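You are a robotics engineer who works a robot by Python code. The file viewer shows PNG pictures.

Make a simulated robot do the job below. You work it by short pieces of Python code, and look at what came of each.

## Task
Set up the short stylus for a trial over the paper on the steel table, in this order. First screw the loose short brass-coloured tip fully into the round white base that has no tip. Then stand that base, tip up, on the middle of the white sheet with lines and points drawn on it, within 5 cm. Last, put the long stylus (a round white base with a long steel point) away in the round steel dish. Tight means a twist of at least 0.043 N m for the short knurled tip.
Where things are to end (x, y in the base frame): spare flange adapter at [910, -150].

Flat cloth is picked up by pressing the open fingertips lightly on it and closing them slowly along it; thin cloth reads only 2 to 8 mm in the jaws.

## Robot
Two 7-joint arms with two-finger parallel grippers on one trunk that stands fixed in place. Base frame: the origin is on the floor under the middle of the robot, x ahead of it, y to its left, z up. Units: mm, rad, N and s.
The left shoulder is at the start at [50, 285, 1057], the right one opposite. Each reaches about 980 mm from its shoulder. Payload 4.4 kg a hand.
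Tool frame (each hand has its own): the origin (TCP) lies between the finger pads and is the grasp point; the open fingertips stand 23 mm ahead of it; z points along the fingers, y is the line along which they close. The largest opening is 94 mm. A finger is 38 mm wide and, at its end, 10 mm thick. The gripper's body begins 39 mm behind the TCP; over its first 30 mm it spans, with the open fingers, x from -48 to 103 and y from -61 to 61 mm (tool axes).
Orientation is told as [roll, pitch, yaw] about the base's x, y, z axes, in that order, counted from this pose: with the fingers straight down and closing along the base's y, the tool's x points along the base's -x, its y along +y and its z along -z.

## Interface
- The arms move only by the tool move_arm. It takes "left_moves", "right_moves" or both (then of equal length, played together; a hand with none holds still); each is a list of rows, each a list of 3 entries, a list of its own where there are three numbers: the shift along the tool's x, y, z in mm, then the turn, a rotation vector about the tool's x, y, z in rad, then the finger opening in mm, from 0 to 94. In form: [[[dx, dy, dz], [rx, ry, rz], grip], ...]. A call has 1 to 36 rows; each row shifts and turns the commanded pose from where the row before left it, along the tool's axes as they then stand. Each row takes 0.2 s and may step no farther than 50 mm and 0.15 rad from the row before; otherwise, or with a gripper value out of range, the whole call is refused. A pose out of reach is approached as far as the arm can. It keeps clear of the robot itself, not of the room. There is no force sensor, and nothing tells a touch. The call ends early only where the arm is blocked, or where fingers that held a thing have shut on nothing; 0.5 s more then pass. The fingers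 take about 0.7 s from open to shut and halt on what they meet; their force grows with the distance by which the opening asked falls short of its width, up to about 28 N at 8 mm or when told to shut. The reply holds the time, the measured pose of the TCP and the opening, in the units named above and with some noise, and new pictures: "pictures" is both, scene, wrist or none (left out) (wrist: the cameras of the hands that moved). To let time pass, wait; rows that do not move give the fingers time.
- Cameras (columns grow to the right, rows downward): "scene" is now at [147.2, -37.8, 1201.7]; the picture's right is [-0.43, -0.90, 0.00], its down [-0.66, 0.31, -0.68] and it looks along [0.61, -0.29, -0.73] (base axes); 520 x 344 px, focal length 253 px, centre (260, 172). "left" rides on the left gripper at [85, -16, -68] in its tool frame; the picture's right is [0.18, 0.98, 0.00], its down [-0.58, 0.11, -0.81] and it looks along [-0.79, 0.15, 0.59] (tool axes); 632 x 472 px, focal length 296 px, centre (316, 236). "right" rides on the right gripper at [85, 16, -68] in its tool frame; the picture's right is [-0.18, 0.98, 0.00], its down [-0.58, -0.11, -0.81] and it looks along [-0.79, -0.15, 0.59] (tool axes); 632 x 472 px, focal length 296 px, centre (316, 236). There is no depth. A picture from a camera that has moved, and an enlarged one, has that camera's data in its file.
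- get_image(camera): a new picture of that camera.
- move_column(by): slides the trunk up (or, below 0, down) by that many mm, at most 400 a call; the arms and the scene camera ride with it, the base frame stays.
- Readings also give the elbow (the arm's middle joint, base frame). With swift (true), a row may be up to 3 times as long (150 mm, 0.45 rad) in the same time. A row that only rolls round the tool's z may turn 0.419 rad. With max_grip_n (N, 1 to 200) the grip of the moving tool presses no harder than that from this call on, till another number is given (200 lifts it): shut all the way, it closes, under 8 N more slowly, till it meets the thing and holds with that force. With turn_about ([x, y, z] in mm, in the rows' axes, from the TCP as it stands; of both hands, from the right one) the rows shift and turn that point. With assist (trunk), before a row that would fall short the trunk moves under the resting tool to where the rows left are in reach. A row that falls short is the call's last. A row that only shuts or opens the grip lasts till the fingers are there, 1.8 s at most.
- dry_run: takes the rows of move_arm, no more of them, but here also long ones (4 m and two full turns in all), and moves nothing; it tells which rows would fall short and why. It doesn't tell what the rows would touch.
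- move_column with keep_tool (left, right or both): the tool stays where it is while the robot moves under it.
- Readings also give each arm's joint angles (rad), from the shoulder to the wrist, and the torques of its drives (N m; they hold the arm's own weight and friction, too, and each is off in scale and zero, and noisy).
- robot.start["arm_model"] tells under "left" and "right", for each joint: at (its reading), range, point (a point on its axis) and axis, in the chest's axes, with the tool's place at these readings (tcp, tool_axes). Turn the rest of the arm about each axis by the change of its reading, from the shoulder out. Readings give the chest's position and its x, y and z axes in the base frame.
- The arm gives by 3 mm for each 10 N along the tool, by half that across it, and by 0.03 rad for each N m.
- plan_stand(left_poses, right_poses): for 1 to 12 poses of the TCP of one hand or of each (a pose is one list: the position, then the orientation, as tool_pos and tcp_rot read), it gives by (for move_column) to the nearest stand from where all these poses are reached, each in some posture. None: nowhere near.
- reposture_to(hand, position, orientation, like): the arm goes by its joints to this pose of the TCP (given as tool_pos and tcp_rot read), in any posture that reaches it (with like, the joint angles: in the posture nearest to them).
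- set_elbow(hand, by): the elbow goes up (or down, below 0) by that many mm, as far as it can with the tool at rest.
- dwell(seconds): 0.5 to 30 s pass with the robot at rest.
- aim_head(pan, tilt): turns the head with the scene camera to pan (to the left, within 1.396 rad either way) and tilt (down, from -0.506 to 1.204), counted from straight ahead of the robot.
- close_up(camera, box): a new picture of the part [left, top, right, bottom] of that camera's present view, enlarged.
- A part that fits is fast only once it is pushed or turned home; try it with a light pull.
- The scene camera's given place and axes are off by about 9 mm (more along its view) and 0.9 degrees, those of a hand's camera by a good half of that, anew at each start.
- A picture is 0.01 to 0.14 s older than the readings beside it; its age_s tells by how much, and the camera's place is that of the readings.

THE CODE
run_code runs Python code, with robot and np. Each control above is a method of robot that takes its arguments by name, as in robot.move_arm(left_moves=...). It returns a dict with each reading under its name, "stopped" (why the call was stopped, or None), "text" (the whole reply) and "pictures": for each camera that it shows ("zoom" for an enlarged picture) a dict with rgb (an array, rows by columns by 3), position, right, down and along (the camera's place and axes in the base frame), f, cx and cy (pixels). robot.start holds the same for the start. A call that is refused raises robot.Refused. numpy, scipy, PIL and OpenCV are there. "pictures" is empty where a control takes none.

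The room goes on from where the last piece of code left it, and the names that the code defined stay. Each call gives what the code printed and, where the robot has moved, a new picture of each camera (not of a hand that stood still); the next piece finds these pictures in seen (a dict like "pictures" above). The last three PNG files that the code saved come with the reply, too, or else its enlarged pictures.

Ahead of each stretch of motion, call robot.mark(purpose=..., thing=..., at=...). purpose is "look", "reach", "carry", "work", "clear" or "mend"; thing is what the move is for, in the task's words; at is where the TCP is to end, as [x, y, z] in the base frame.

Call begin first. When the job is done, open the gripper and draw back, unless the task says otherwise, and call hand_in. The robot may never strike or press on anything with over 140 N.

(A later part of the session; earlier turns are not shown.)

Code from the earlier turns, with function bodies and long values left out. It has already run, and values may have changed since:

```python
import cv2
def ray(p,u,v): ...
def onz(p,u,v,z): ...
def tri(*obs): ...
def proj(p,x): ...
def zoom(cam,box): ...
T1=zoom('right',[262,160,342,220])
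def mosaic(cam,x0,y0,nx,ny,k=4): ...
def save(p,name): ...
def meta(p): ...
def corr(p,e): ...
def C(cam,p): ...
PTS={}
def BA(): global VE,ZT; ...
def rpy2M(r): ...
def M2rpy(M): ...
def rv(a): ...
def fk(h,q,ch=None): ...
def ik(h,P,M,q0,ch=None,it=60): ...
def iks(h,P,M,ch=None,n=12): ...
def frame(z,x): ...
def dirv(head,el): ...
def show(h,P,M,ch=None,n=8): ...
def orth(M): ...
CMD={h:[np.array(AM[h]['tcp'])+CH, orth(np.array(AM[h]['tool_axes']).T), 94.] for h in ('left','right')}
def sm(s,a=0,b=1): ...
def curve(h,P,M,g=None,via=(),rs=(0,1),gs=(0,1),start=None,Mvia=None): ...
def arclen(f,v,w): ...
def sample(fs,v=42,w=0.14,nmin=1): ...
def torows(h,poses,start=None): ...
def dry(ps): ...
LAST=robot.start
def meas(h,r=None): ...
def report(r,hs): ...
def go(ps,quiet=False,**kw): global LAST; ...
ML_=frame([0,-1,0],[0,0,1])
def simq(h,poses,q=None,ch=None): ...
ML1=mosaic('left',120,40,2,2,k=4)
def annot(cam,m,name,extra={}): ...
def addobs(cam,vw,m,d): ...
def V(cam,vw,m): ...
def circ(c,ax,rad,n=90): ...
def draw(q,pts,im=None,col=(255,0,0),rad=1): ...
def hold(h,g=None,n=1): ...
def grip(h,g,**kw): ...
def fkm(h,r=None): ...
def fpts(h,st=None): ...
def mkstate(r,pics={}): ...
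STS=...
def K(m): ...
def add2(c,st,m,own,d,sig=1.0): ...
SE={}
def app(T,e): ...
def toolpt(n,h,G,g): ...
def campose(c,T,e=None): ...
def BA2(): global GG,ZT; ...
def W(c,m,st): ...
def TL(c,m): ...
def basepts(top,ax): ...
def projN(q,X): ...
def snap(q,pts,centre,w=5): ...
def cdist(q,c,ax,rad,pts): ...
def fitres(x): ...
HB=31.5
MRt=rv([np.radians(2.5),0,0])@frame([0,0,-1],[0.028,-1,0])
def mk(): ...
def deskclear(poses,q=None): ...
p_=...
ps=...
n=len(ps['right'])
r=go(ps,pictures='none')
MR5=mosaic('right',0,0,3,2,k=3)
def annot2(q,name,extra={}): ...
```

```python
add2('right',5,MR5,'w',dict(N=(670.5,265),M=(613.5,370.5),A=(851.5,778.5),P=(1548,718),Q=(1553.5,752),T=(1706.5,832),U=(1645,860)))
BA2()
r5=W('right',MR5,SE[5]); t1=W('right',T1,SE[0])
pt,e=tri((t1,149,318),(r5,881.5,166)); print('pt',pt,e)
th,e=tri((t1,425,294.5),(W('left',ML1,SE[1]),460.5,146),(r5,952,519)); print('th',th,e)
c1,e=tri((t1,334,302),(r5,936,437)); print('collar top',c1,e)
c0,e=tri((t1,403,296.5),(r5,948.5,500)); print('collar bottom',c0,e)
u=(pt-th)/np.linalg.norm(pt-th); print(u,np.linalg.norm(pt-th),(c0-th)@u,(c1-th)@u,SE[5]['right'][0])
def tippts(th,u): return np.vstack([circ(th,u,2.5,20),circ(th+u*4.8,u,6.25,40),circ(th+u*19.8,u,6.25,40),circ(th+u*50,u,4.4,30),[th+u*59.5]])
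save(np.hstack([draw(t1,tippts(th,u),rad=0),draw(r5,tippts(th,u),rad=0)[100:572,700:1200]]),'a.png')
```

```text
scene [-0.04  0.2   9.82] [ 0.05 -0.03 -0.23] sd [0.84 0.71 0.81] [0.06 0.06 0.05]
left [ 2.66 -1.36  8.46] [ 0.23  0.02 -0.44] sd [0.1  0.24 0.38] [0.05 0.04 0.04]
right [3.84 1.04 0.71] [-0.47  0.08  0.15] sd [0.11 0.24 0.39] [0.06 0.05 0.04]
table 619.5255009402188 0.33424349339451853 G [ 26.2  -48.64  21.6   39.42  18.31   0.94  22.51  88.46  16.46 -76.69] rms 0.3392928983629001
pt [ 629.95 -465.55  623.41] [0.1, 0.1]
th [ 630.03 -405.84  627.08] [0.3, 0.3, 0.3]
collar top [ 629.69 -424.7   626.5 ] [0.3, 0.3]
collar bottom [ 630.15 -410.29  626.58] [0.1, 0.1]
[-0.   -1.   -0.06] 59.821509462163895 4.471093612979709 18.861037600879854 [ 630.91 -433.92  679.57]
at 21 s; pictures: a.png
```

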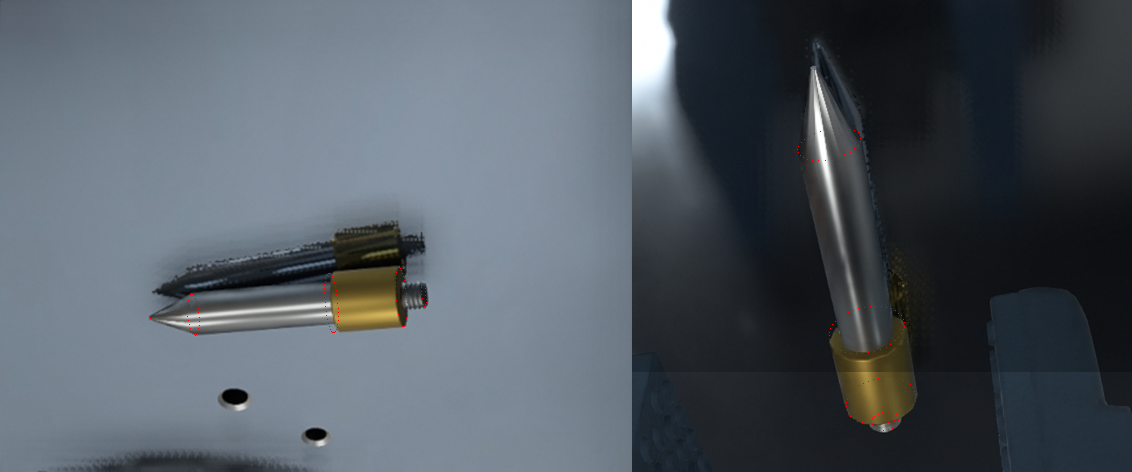

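```python
MRt=rv([np.radians(2.0),0,0])@frame([0,0,-1],[0,-1,0])
r=go(sample({'right':curve('right',[629.6,-431.3,644.4],MRt,g=30,via=[[629.6,-431.3,660]])},v=16),pictures='none')
print(fkm('right')[0])
if r['right_joint torques'][0]>19: r=grip('right',0,max_grip_n=20)
G6=zoom('right',[230,110,400,237]); S6=zoom('scene',[263,125,349.67,182.33]); STS[6]=mkstate(LAST,{'right':G6})
```

```text
t 22.3 stopped None chest [0.2, 0.1, 1056.5]
right [ 630.7 -432.   644. ] err [ 1.1 -0.7 -0.4] rot err deg [0.18 0.17 0.25] grip 30.1 
   q [0.796, 0.852, -0.988, 1.408, 1.136, -1.436, -1.141] elbow [265.2, -591.3, 863.9] 
   tau [23.04, 10.37, 8.51, 4.22, -0.03, 0.0, 0.0]
[ 630.68 -432.72  643.03]
t 23.4 stopped None chest [0.1, 0.1, 1056.5]
right [ 629.8 -430.5  644.2] err [ 0.2  0.8 -0.2] rot err deg [0.18 0.06 0.19] grip 11.8 
   q [0.794, 0.852, -0.988, 1.412, 1.136, -1.436, -1.138] elbow [266.9, -590.9, 864.4] 
   tau [23.55, 10.2, 8.85, 3.29, -0.07, -0.15, -0.02]
at 23 s; pictures: scene, right, 113_zoom.png, 114_zoom.png
```

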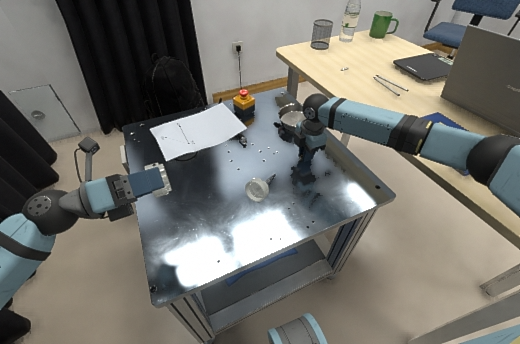

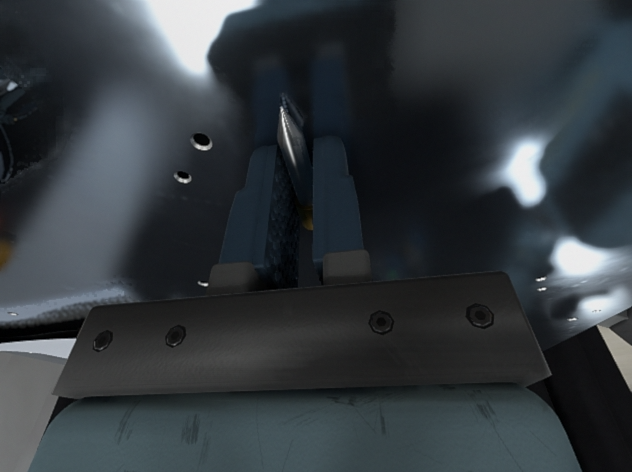

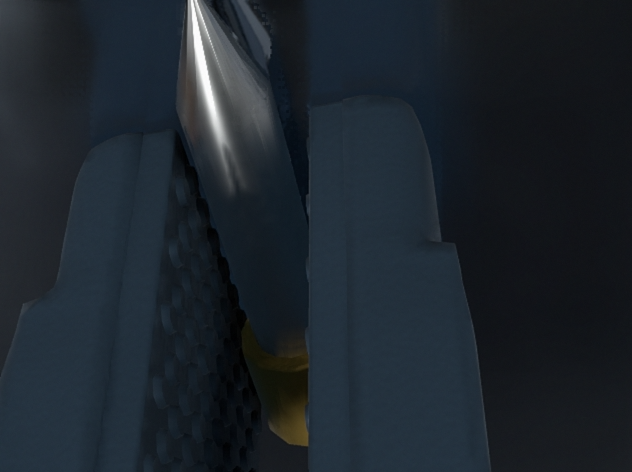

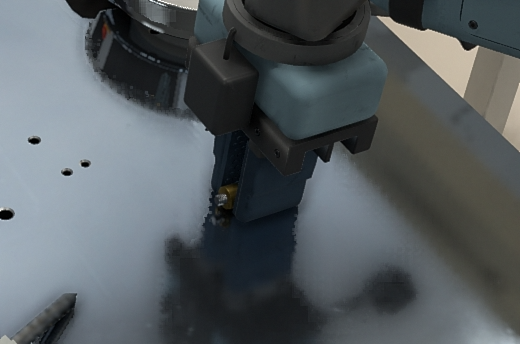

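```python
p,m=STS[6]['right']; tht=m.T@(th-p); ut=m.T@u; print(p,tht,ut); tht[1]=0; ut[1]=0
G6=zoom('right',[200,85,410,242])
pl,ml=STS[5]['left']; top=pl+ml@np.array([0,0,30.5]); print(top,ml[:,2])
MRi=frame([0,0,-1],[0,-1,0])@rv([0,np.arctan2(ut[2],ut[0]),0]); print(MRi@ut)
Pi=top+[0,-12,0]-MRi@tht; print(Pi)
ps=sample({'right':curve('right',Pi,MRi,via=[CMD['right'][0]+[0,0,120],Pi+[15,-170,0]])},v=38); print(len(ps['right']),deskclear(ps['right'])); d=dry(ps)
if d.get('every row is in reach') is not None or 'every row is in reach' in d['text']:
    robot.mark(purpose='carry',thing='short brass-coloured tip',at=[float(x) for x in np.round(Pi+[0,12,0])])
    r=go(ps,pictures='none')
    G7=zoom('right',[200,85,410,242]); S7=zoom('scene',[125,145,211.67,202.33]); L7=zoom('left',[200,20,440,199]); STS[7]=mkstate(LAST,{'right':G7,'left':L7})
    save(np.hstack([G6['rgb'],G7['rgb']]),'a.png'); save(cv2.resize(S7['rgb'],None,fx=2,fy=2,interpolation=cv2.INTER_CUBIC),'b.png'); save(L7,'c.png')
```

```text
[ 629.75 -431.29  643.56] [-24.81  -0.4   17.41] [1.   0.01 0.02]
[523.32 -18.54 829.98] [-0. -1. -0.]
[ 0. -1. -0.]
[523.32 -54.92 847.99]
15 (127, 77, array([ 1.06,  0.34, -1.09,  1.84,  1.14, -1.98, -0.28]))
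every row is in reach
t 26.8 stopped None chest [0.2, 0.1, 1056.4]
right [524.  -53.9 847.1] err [ 0.68  1.02 -0.89] rot err deg [-0.04 -0.06 -0.16] grip 11.8 
   q [1.299, 0.412, -1.372, 1.833, 1.346, -1.742, -0.192] elbow [428.7, -437.9, 955.1] 
   tau [26.92, 0.38, 10.67, 2.01, -0.11, -0.08, -0.12]
at 27 s; pictures: scene, right, a.png, b.png, c.png
```

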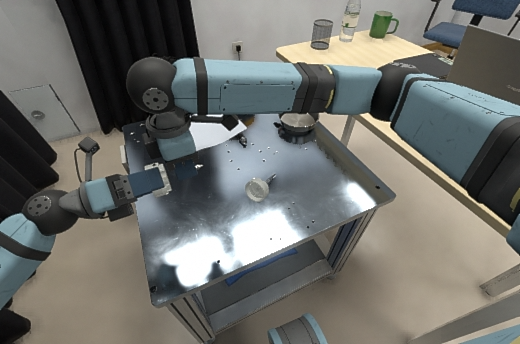

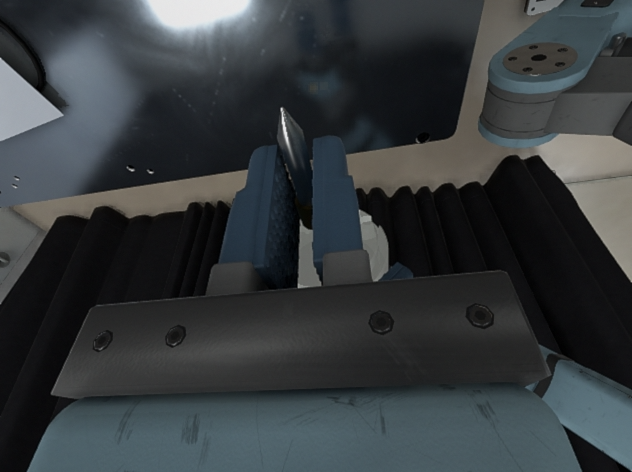

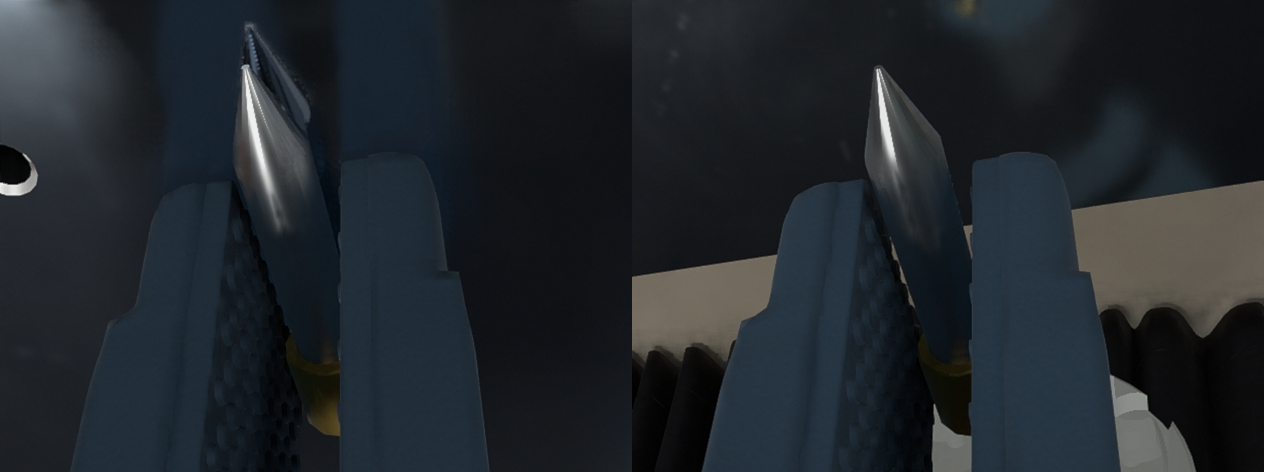

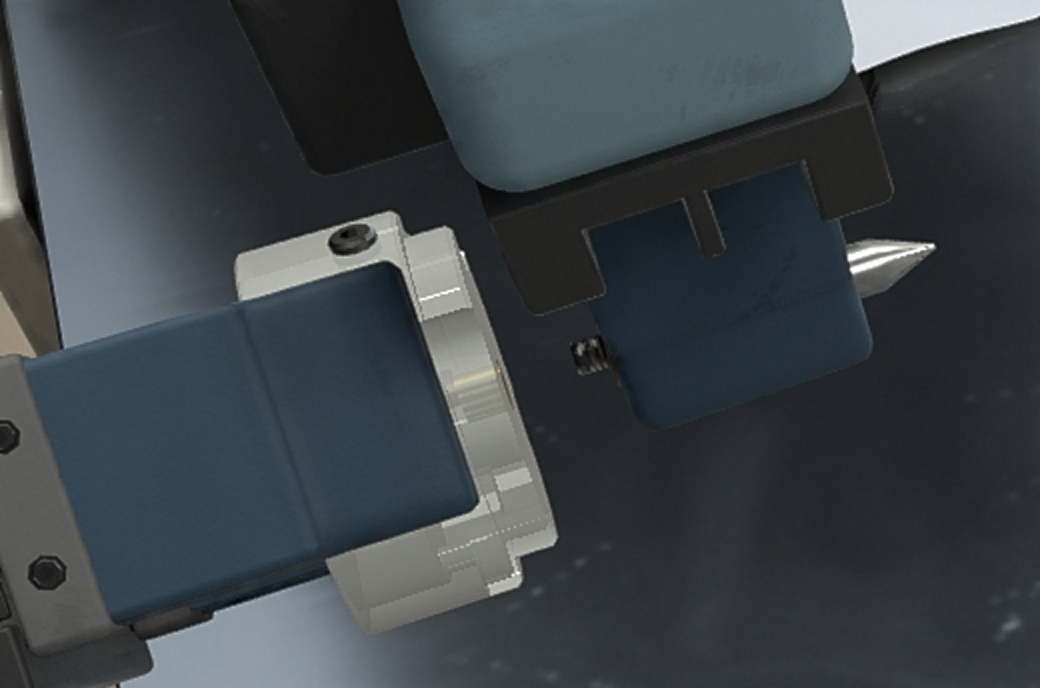

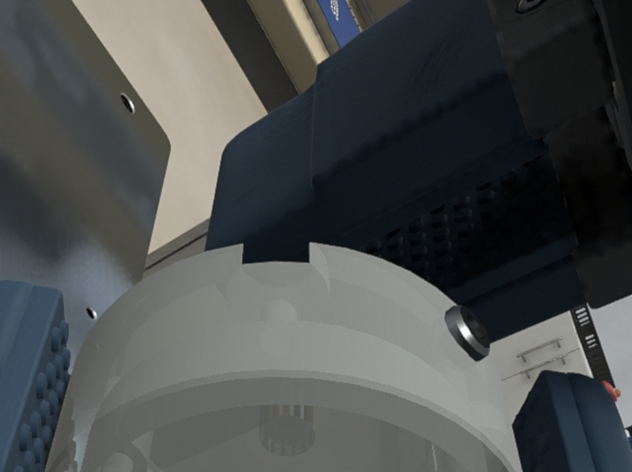

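```python
def up(q,k=2):
    z=dict(q); z['rgb']=cv2.resize(q['rgb'],None,fx=k,fy=k,interpolation=cv2.INTER_CUBIC)
    for a in('f','cx','cy'): z[a]=q[a]*k
    return z
def gam(q,g=0.55):
    z=dict(q); z['rgb']=(255*(q['rgb']/255.)**g).astype(np.uint8); return z
def basepts(top,ax): return np.vstack([circ(top-HB*ax,ax,31.2),circ(top-(HB-23.3)*ax,ax,31.2),circ(top,ax,25.85),circ(top,ax,4,30)])
G7b=zoom('right',[290,190,420,287])
st=STS[7]; pl,ml=st['left']; pr,mr=st['right']; print(pl,pr)
top=pl+ml@np.array([0,0,30.5]); thw=pr+mr@tht; print(top,thw,ml[:,2],mr@ut)
fp=[pr+mr@toolpt('f'+a+b,'right',GG,11.8) for a in '+-' for b in '+-']+[pr+mr@np.array([a*18.3,b*16,22.5]) for a in(-1,1) for b in(-1,1)]
allp=np.vstack([basepts(top,ml[:,2]),tippts(thw,mr@ut)])
q=up(W('scene',S7,st),3); save(draw(q,allp),'a.png')
q=up(gam(W('right',G7b,st))); save(draw(q,allp),'b.png')
q=up(gam(W('left',L7,st))); save(draw(q,fp,draw(q,allp),(0,255,0),3),'c.png')
```

```text
[523.16  12.13 829.92] [523.84 -54.22 846.92]
[523.05 -18.37 829.86] [523.87 -29.85 828.88] [-0. -1. -0.] [-0. -1.  0.]
at 27 s; pictures: a.png, b.png, c.png
```

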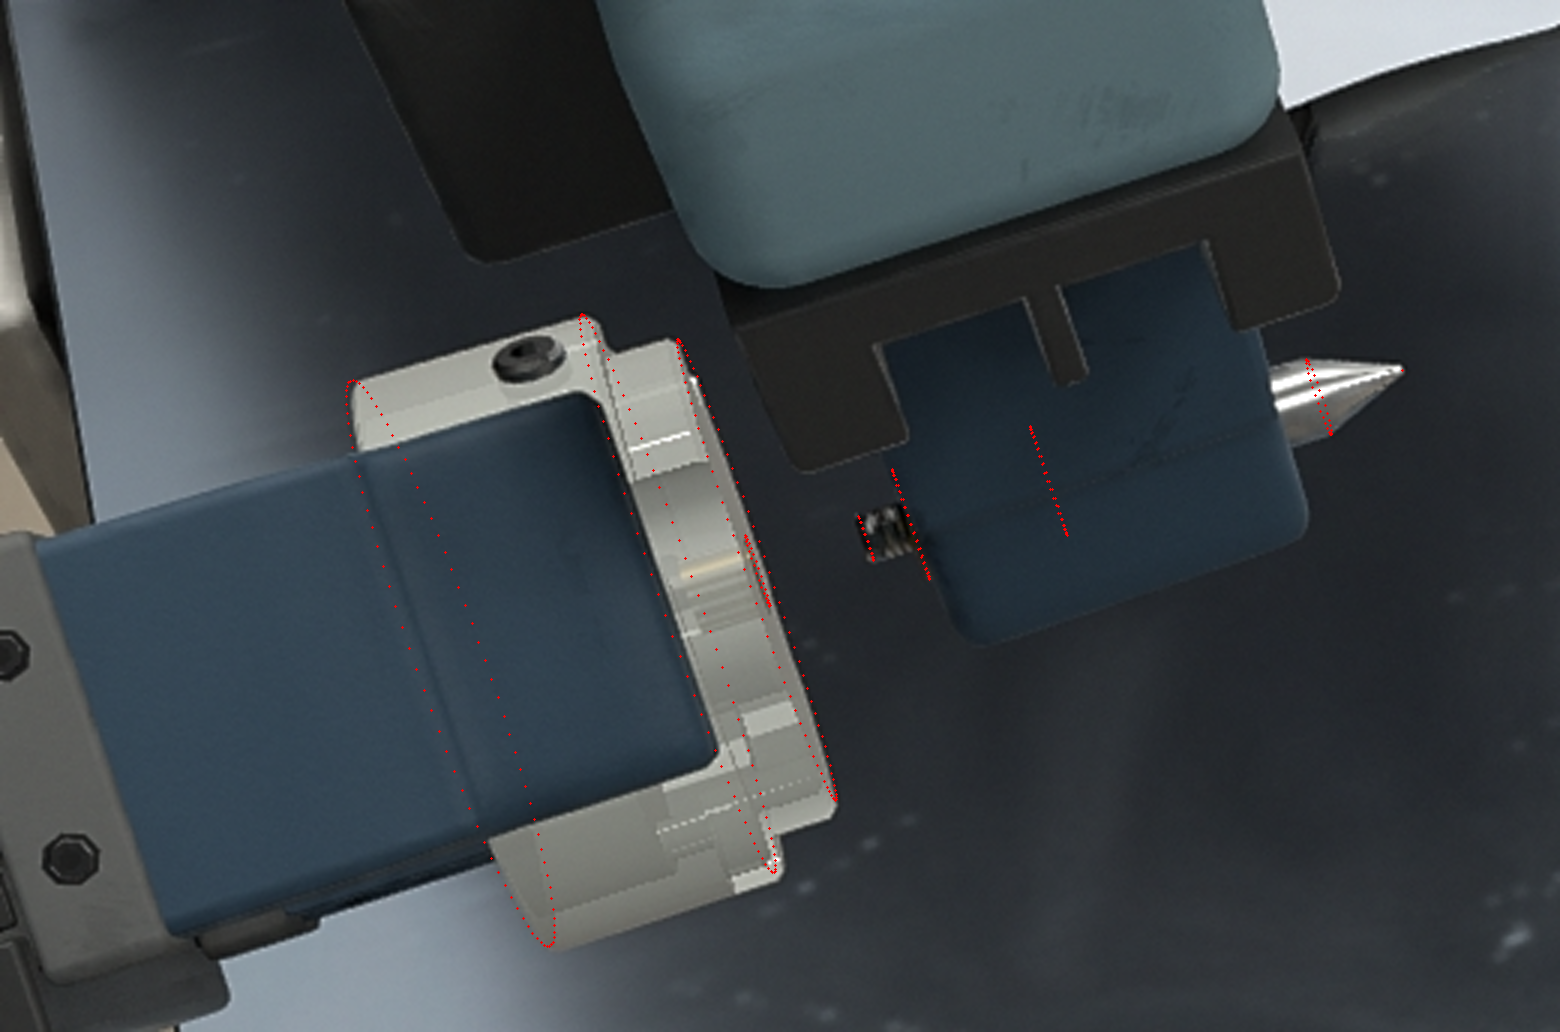

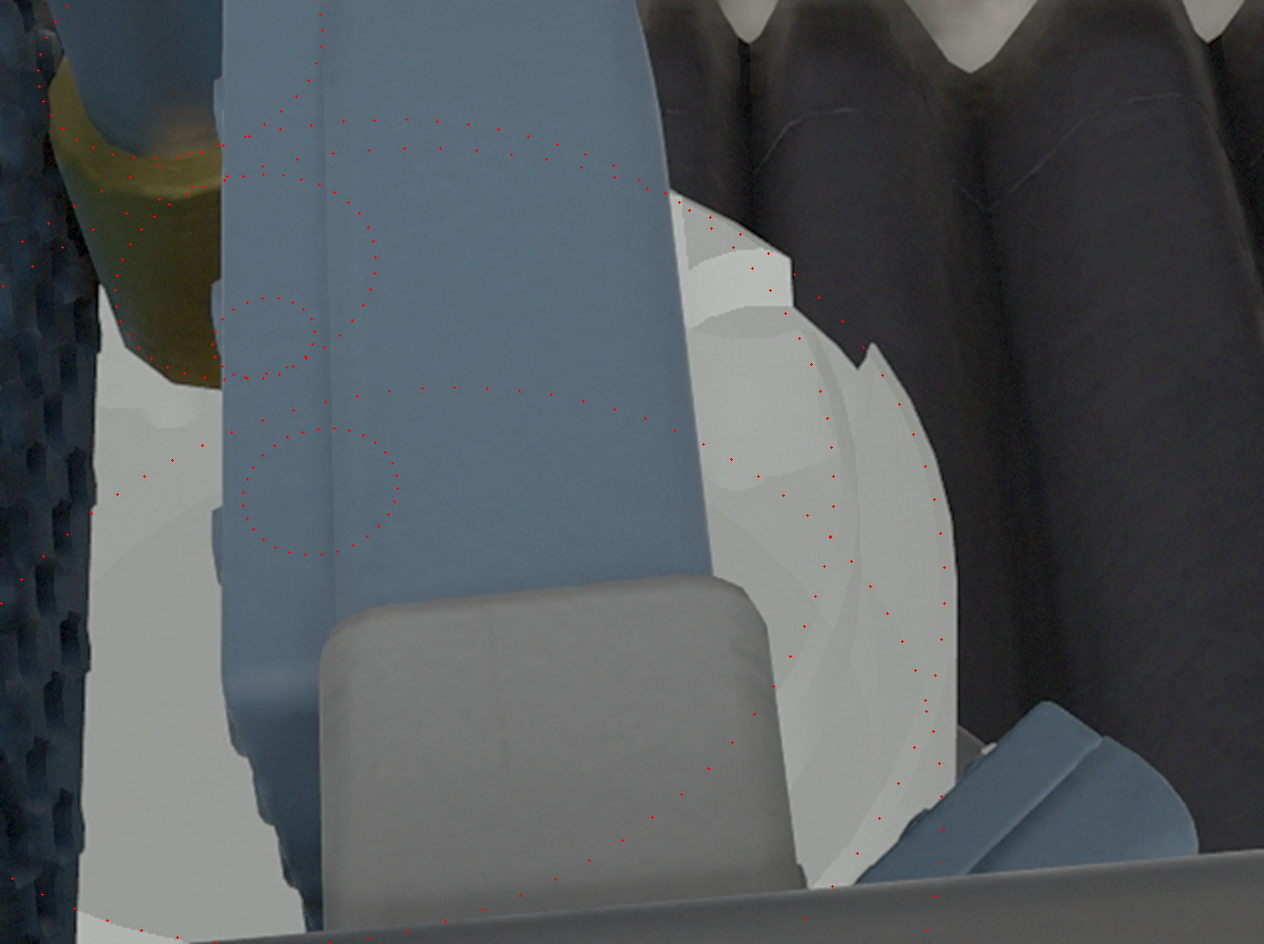

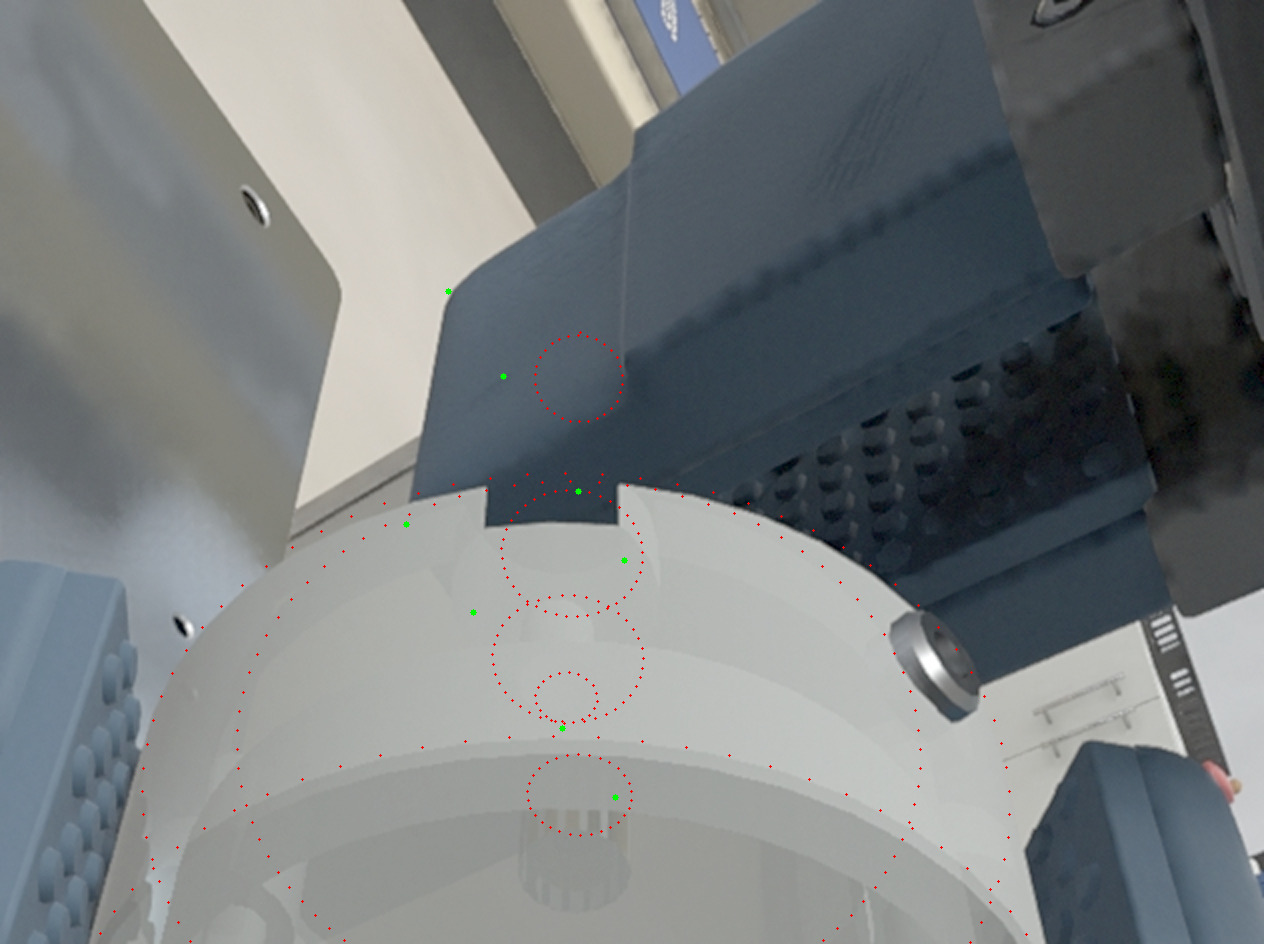

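```python
def look(name='a.png'):
    global SZ_
    SZ_=zoom('scene',[125,145,211.67,202.33]); save(up(SZ_,3),name); return SZ_
P=CMD['right'][0]; Pn=P+[-1.5,13.3,0.8]
robot.mark(purpose='work',thing='short brass-coloured tip',at=[float(x) for x in np.round(Pn)])
r=go({'right':[[P+d,MRi,0] for d in ([-1.2,3,0.6],[-1.5,7,0.8],[-1.5,10,0.8],[-1.5,12,0.8],[-1.5,13.3,0.8])]},pictures='none'); report(r,['left'])
S8=look(); G8=zoom('right',[200,85,410,242]); G8b=zoom('right',[290,190,420,287]); STS[8]=mkstate(LAST,{'right':G8}); print(STS[8]['left'][0],STS[8]['right'][0])
save(np.hstack([G8['rgb'],gam(G8b)['rgb']]),'b.png')
```

```text
t 28.1 stopped None chest [0.1, 0.1, 1056.4]
right [522.2 -43.  847. ] err [ 0.38 -1.38 -1.79] rot err deg [-0.04 -0.11 -0.16] grip 11.8 
   q [1.299, 0.386, -1.374, 1.819, 1.342, -1.745, -0.178] elbow [433.9, -423.0, 953.6] 
   tau [26.24, -2.65, 9.58, 2.83, 0.2, 0.52, 0.06]
t 28.1 stopped None chest [0.1, 0.1, 1056.4]
left [524.1  13.  830.9] err [ 0.5  1.  -0.6] rot err deg [ 0.03 -0.3  -0.23] grip 61.1 
   q [0.609, 0.517, -0.892, 1.813, 2.098, -0.688, 2.761] elbow [275.1, 480.5, 757.4] 
   tau [19.19, 1.28, 8.85, 8.18, 0.73, 0.47, -0.01]
[523.94  13.24 829.78] [522.96 -43.26 847.1 ]
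at 28 s; pictures: scene, right, a.png, b.png
```

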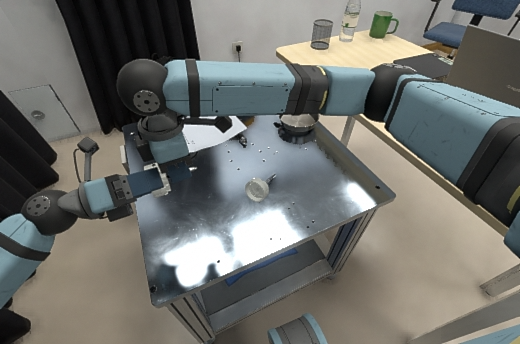

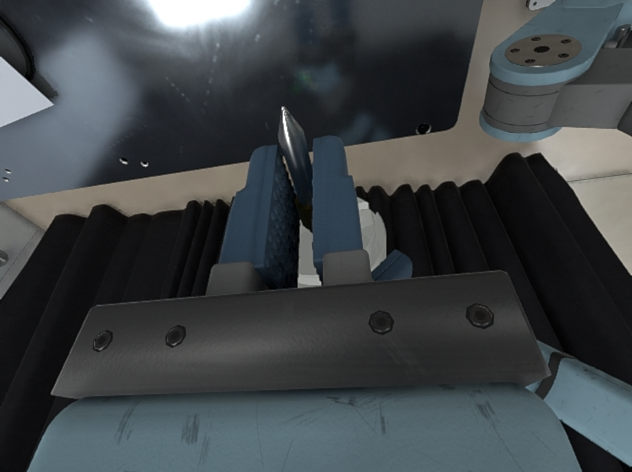

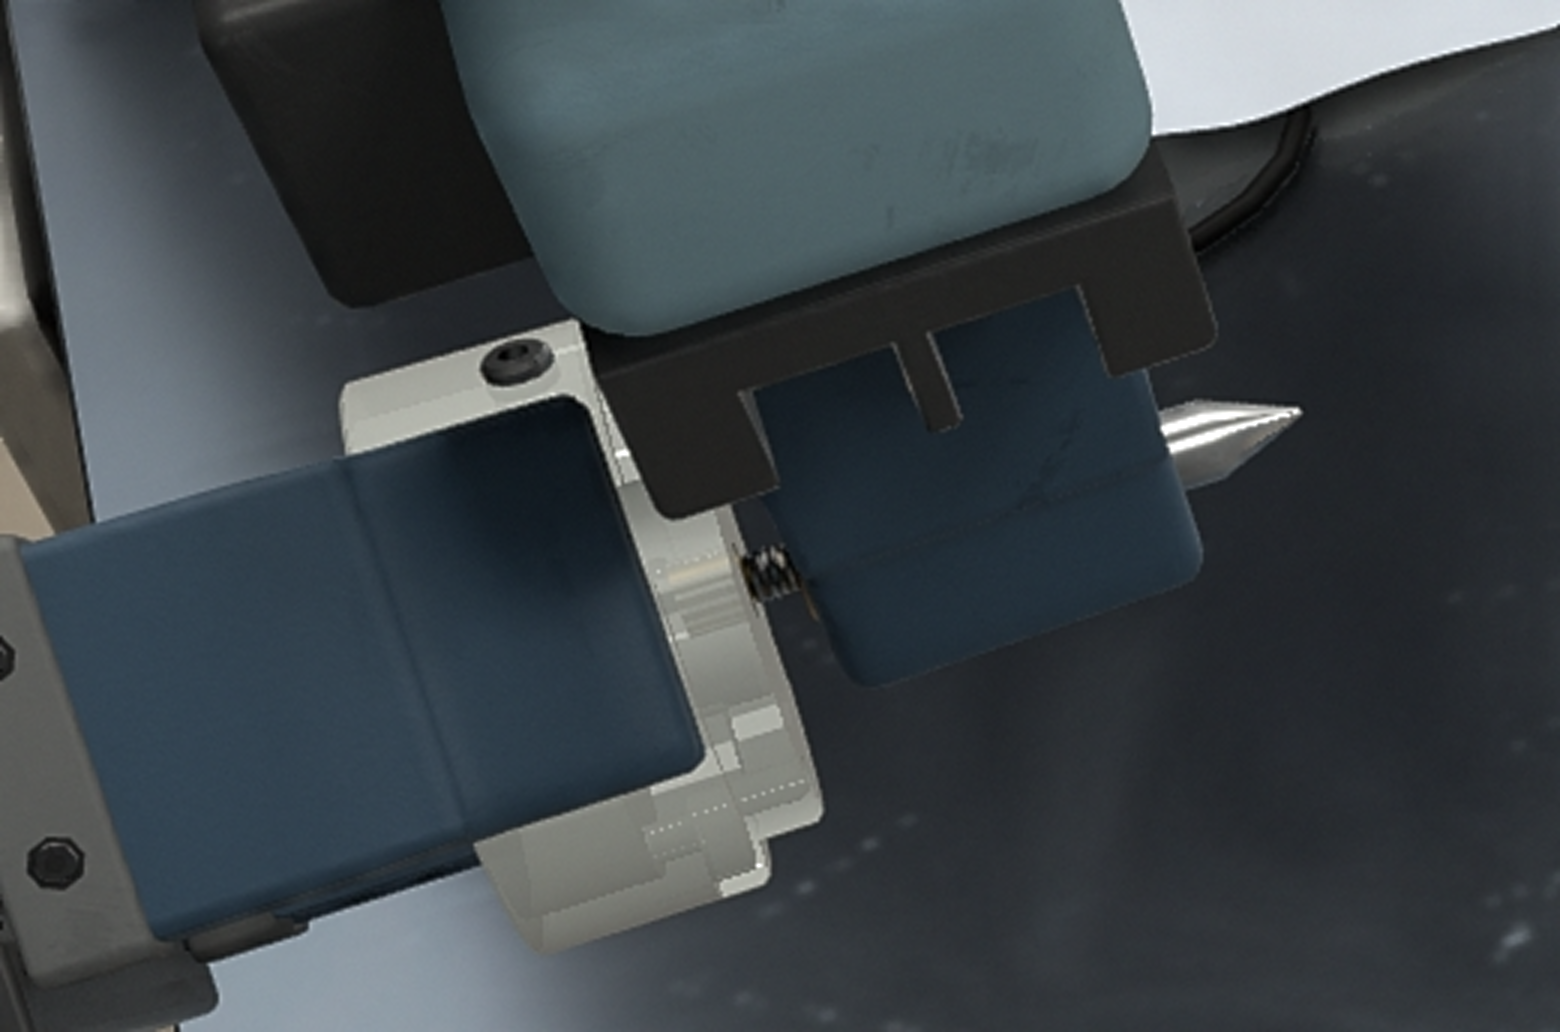

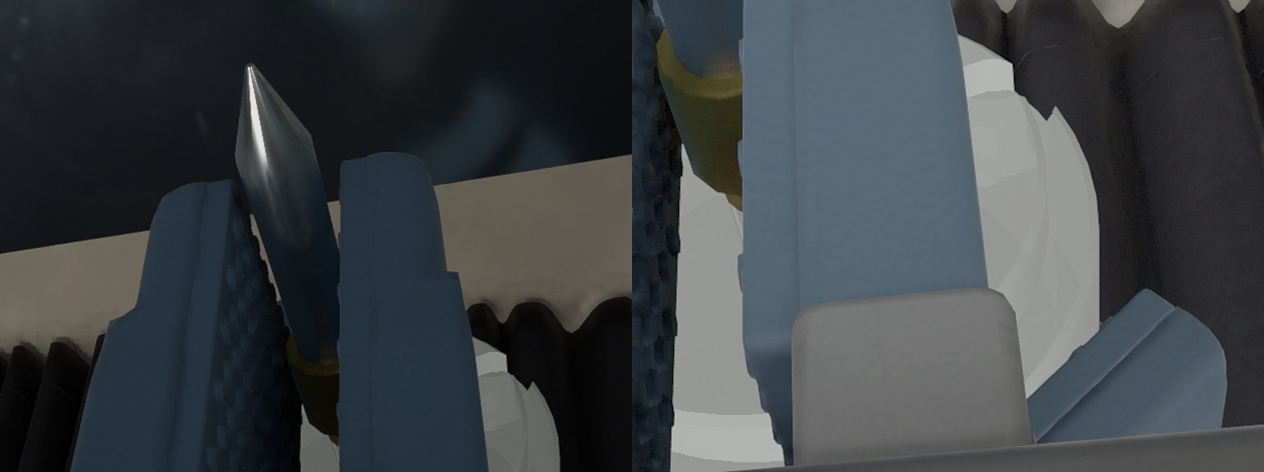

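```python
def roll(h,ang,step=0.36,adv=0):
    P,M,g=CMD[h]; n=1
    while True:
        wt=np.minimum(1,np.minimum(np.arange(1,n+1)/2.,np.arange(n,0,-1)/2.))
        if wt.sum()*step>=abs(ang): break
        n+=1
    return [[P+M[:,2]*adv*u,M@rv([0,0,ang*u]),g] for u in np.cumsum(wt)/wt.sum()]
ps={'left':roll('left',5.8,0.3)}; dry(ps); simq('left',ps['left']); print(LAST['text'])
```

```text
every row is in reach
0 [ 0.59  0.5  -0.87  1.81  2.07 -0.7   2.64] 0.0 [270.47 474.46 754.02]
3 [ 0.51  0.43 -0.74  1.81  1.93 -0.8   1.84] 0.0 [250.92 447.73 726.26]
6 [ 0.45  0.36 -0.65  1.81  1.84 -0.89  1.01] 0.0 [235.82 422.98 706.82]
9 [ 0.41  0.31 -0.58  1.81  1.78 -0.95  0.16] 0.0 [224.52 401.79 693.6 ]
12 [ 0.38  0.26 -0.53  1.81  1.73 -1.01 -0.7 ] 0.0 [216.13 384.32 684.61]
15 [ 0.36  0.23 -0.49  1.81  1.69 -1.05 -1.56] 0.0 [209.85 370.16 678.43]
18 [ 0.34  0.2  -0.46  1.81  1.67 -1.09 -2.43] 0.0 [205.11 358.79 674.12]
20 [ 0.33  0.18 -0.44  1.81  1.66 -1.1  -2.86] 0.0 [203.2  354.03 672.47]
t: 28.1
left_tool_pos: [524.1, 13.0, 830.9]
left_tcp_rot: [1.57, 0.726, 3.137]
left_gripper_width: 61.1
left_joint angles: [0.609, 0.517, -0.892, 1.813, 2.098, -0.688, 2.761]
left_joint torques: [19.19, 1.28, 8.85, 8.18, 0.73, 0.47, -0.01]
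left_elbow: [275.1, 480.5, 757.4]
right_tool_pos: [522.2, -43.0, 847.0]
right_tcp_rot: [-0.002, 0.025, 1.568]
right_gripper_width: 11.8
right_joint angles: [1.299, 0.386, -1.374, 1.819, 1.342, -1.745, -0.178]
right_joint torques: [26.24, -2.65, 9.58, 2.83, 0.2, 0.52, 0.06]
right_elbow: [433.9, -423.0, 953.6]
right joints allow a turn about the tool's z of: [3.142, -2.793]
trunk travel left (down, up): [-136.0, 427.0]
chest position: [0.1, 0.1, 1056.4]
chest axes: [[1.0, 0.0, -0.0001], [0.0, 1.0, -0.0001], [0.0001, 0.0001, 1.0]]
head pan, tilt: [-0.443, 0.822]
at 28 s; pictures: scene
```

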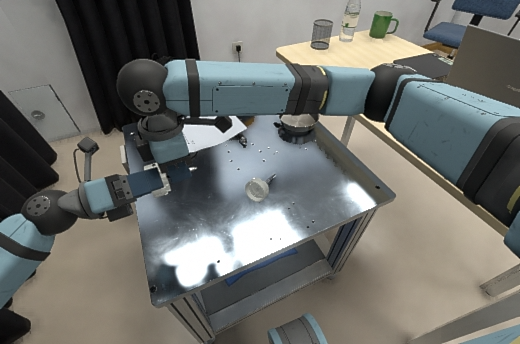

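```python
robot.mark(purpose='work',thing='round white base that has no tip',at=[524,12,831])
r=go({'left':roll('left',np.pi,0.22)},pictures='none'); report(r,['right'])
S9=look(); G9=zoom('right',[200,85,410,242]); G9b=zoom('right',[290,190,420,287]); st=mkstate(LAST,{'right':G9}); print(st['left'][0],st['right'][0])
save(np.hstack([G9['rgb'],gam(G9b)['rgb']]),'b.png')
```

```text
t 31.8 stopped None chest [0.1, 0.1, 1056.5]
left [521.7  13.5 830. ] err [-1.9  1.5 -1.5] rot err deg [ 0.21  0.05 -0.05] grip 61.1 
   q [0.391, 0.29, -0.553, 1.817, 1.756, -0.983, -0.223] elbow [220.4, 393.7, 688.2] 
   tau [20.49, -0.47, 8.03, 8.6, 1.11, 1.17, 0.18]
t 31.8 stopped None chest [0.1, 0.1, 1056.5]
right [523.3 -41.1 847.5] err [ 1.48  0.52 -1.29] rot err deg [-0.1  -0.17 -0.16] grip 11.8 
   q [1.3, 0.384, -1.374, 1.819, 1.34, -1.745, -0.176] elbow [432.2, -421.4, 959.5] 
   tau [25.5, -2.52, 9.36, 2.7, 0.47, 0.24, -0.12]
[522.52  13.25 829.71] [523.45 -42.   847.53]
at 32 s; pictures: scene, left, a.png, b.png
```

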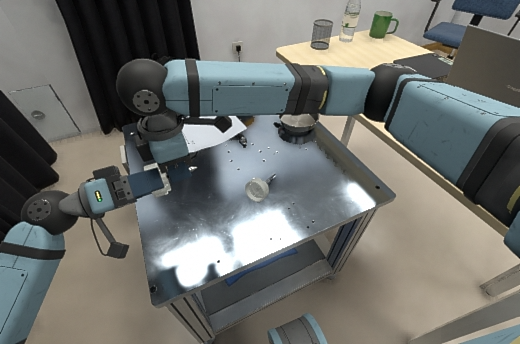

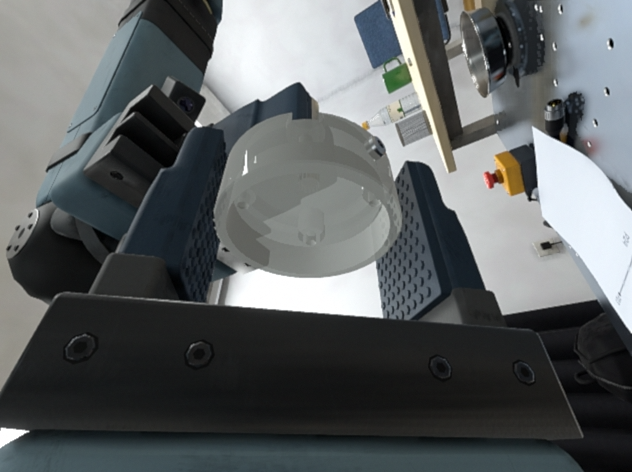

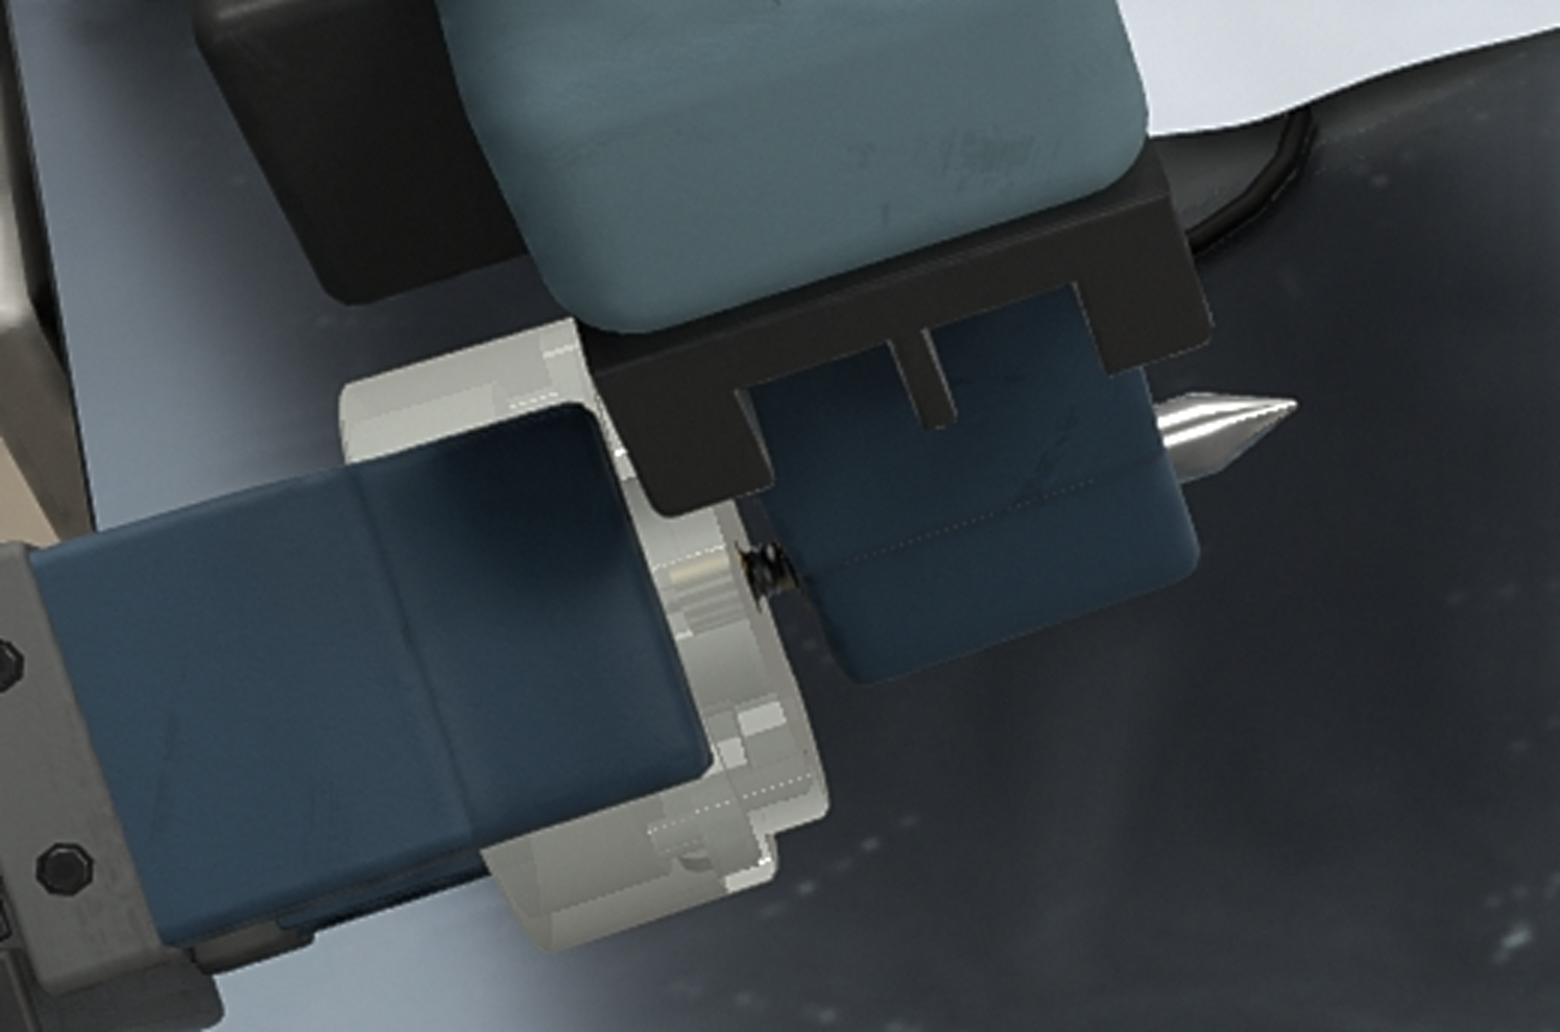

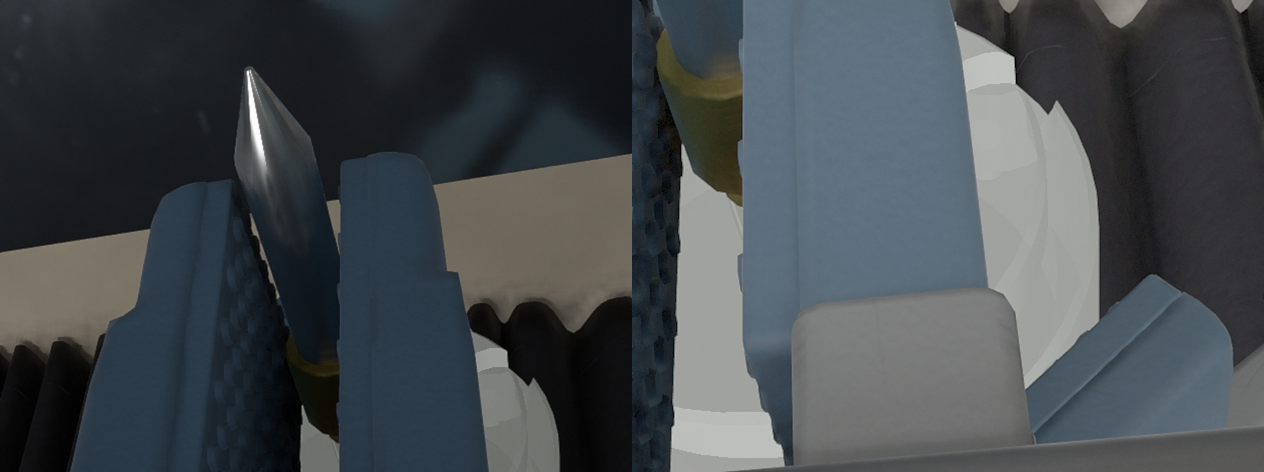

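```python
r=go({'left':roll('left',5.8-np.pi,0.3)},pictures='none'); report(r,['right'])
S10=look(); G10=zoom('right',[200,85,410,242]); G10b=zoom('right',[290,190,420,287]); st=mkstate(LAST,{'right':G10}); print(st['left'][0],st['right'][0])
save(np.hstack([G10['rgb'],gam(G10b)['rgb']]),'b.png')
def strip(L,name,box=(225,160,295,220),k=7):
    save(np.hstack([cv2.resize(gam(s,0.7)['rgb'][box[1]:box[3],box[0]:box[2]],None,fx=k,fy=k,interpolation=cv2.INTER_CUBIC) for s in L]),name)
strip([S8,S9,S10],'c.png')
```

```text
t 34.2 stopped None chest [0.1, 0.1, 1056.5]
left [523.9  11.4 829.8] err [ 0.3 -0.6 -1.7] rot err deg [ 0.16 -0.19 -0.11] grip 61.1 
   q [0.335, 0.185, -0.443, 1.815, 1.656, -1.105, -2.866] elbow [202.8, 354.9, 673.9] 
   tau [18.67, -2.31, 3.99, 9.07, 1.01, 0.6, 0.26]
t 34.2 stopped None chest [0.1, 0.1, 1056.5]
right [521.8 -42.2 848. ] err [-0.02 -0.58 -0.79] rot err deg [-0.04 -0.06 -0.1 ] grip 11.9 
   q [1.299, 0.386, -1.374, 1.82, 1.34, -1.744, -0.178] elbow [429.9, -423.0, 953.4] 
   tau [26.12, -2.07, 10.33, 2.11, 0.24, 0.43, 0.01]
[523.49  11.9  829.75] [522.57 -42.4  847.1 ]
at 34 s; pictures: scene, left, a.png, b.png, c.png
```

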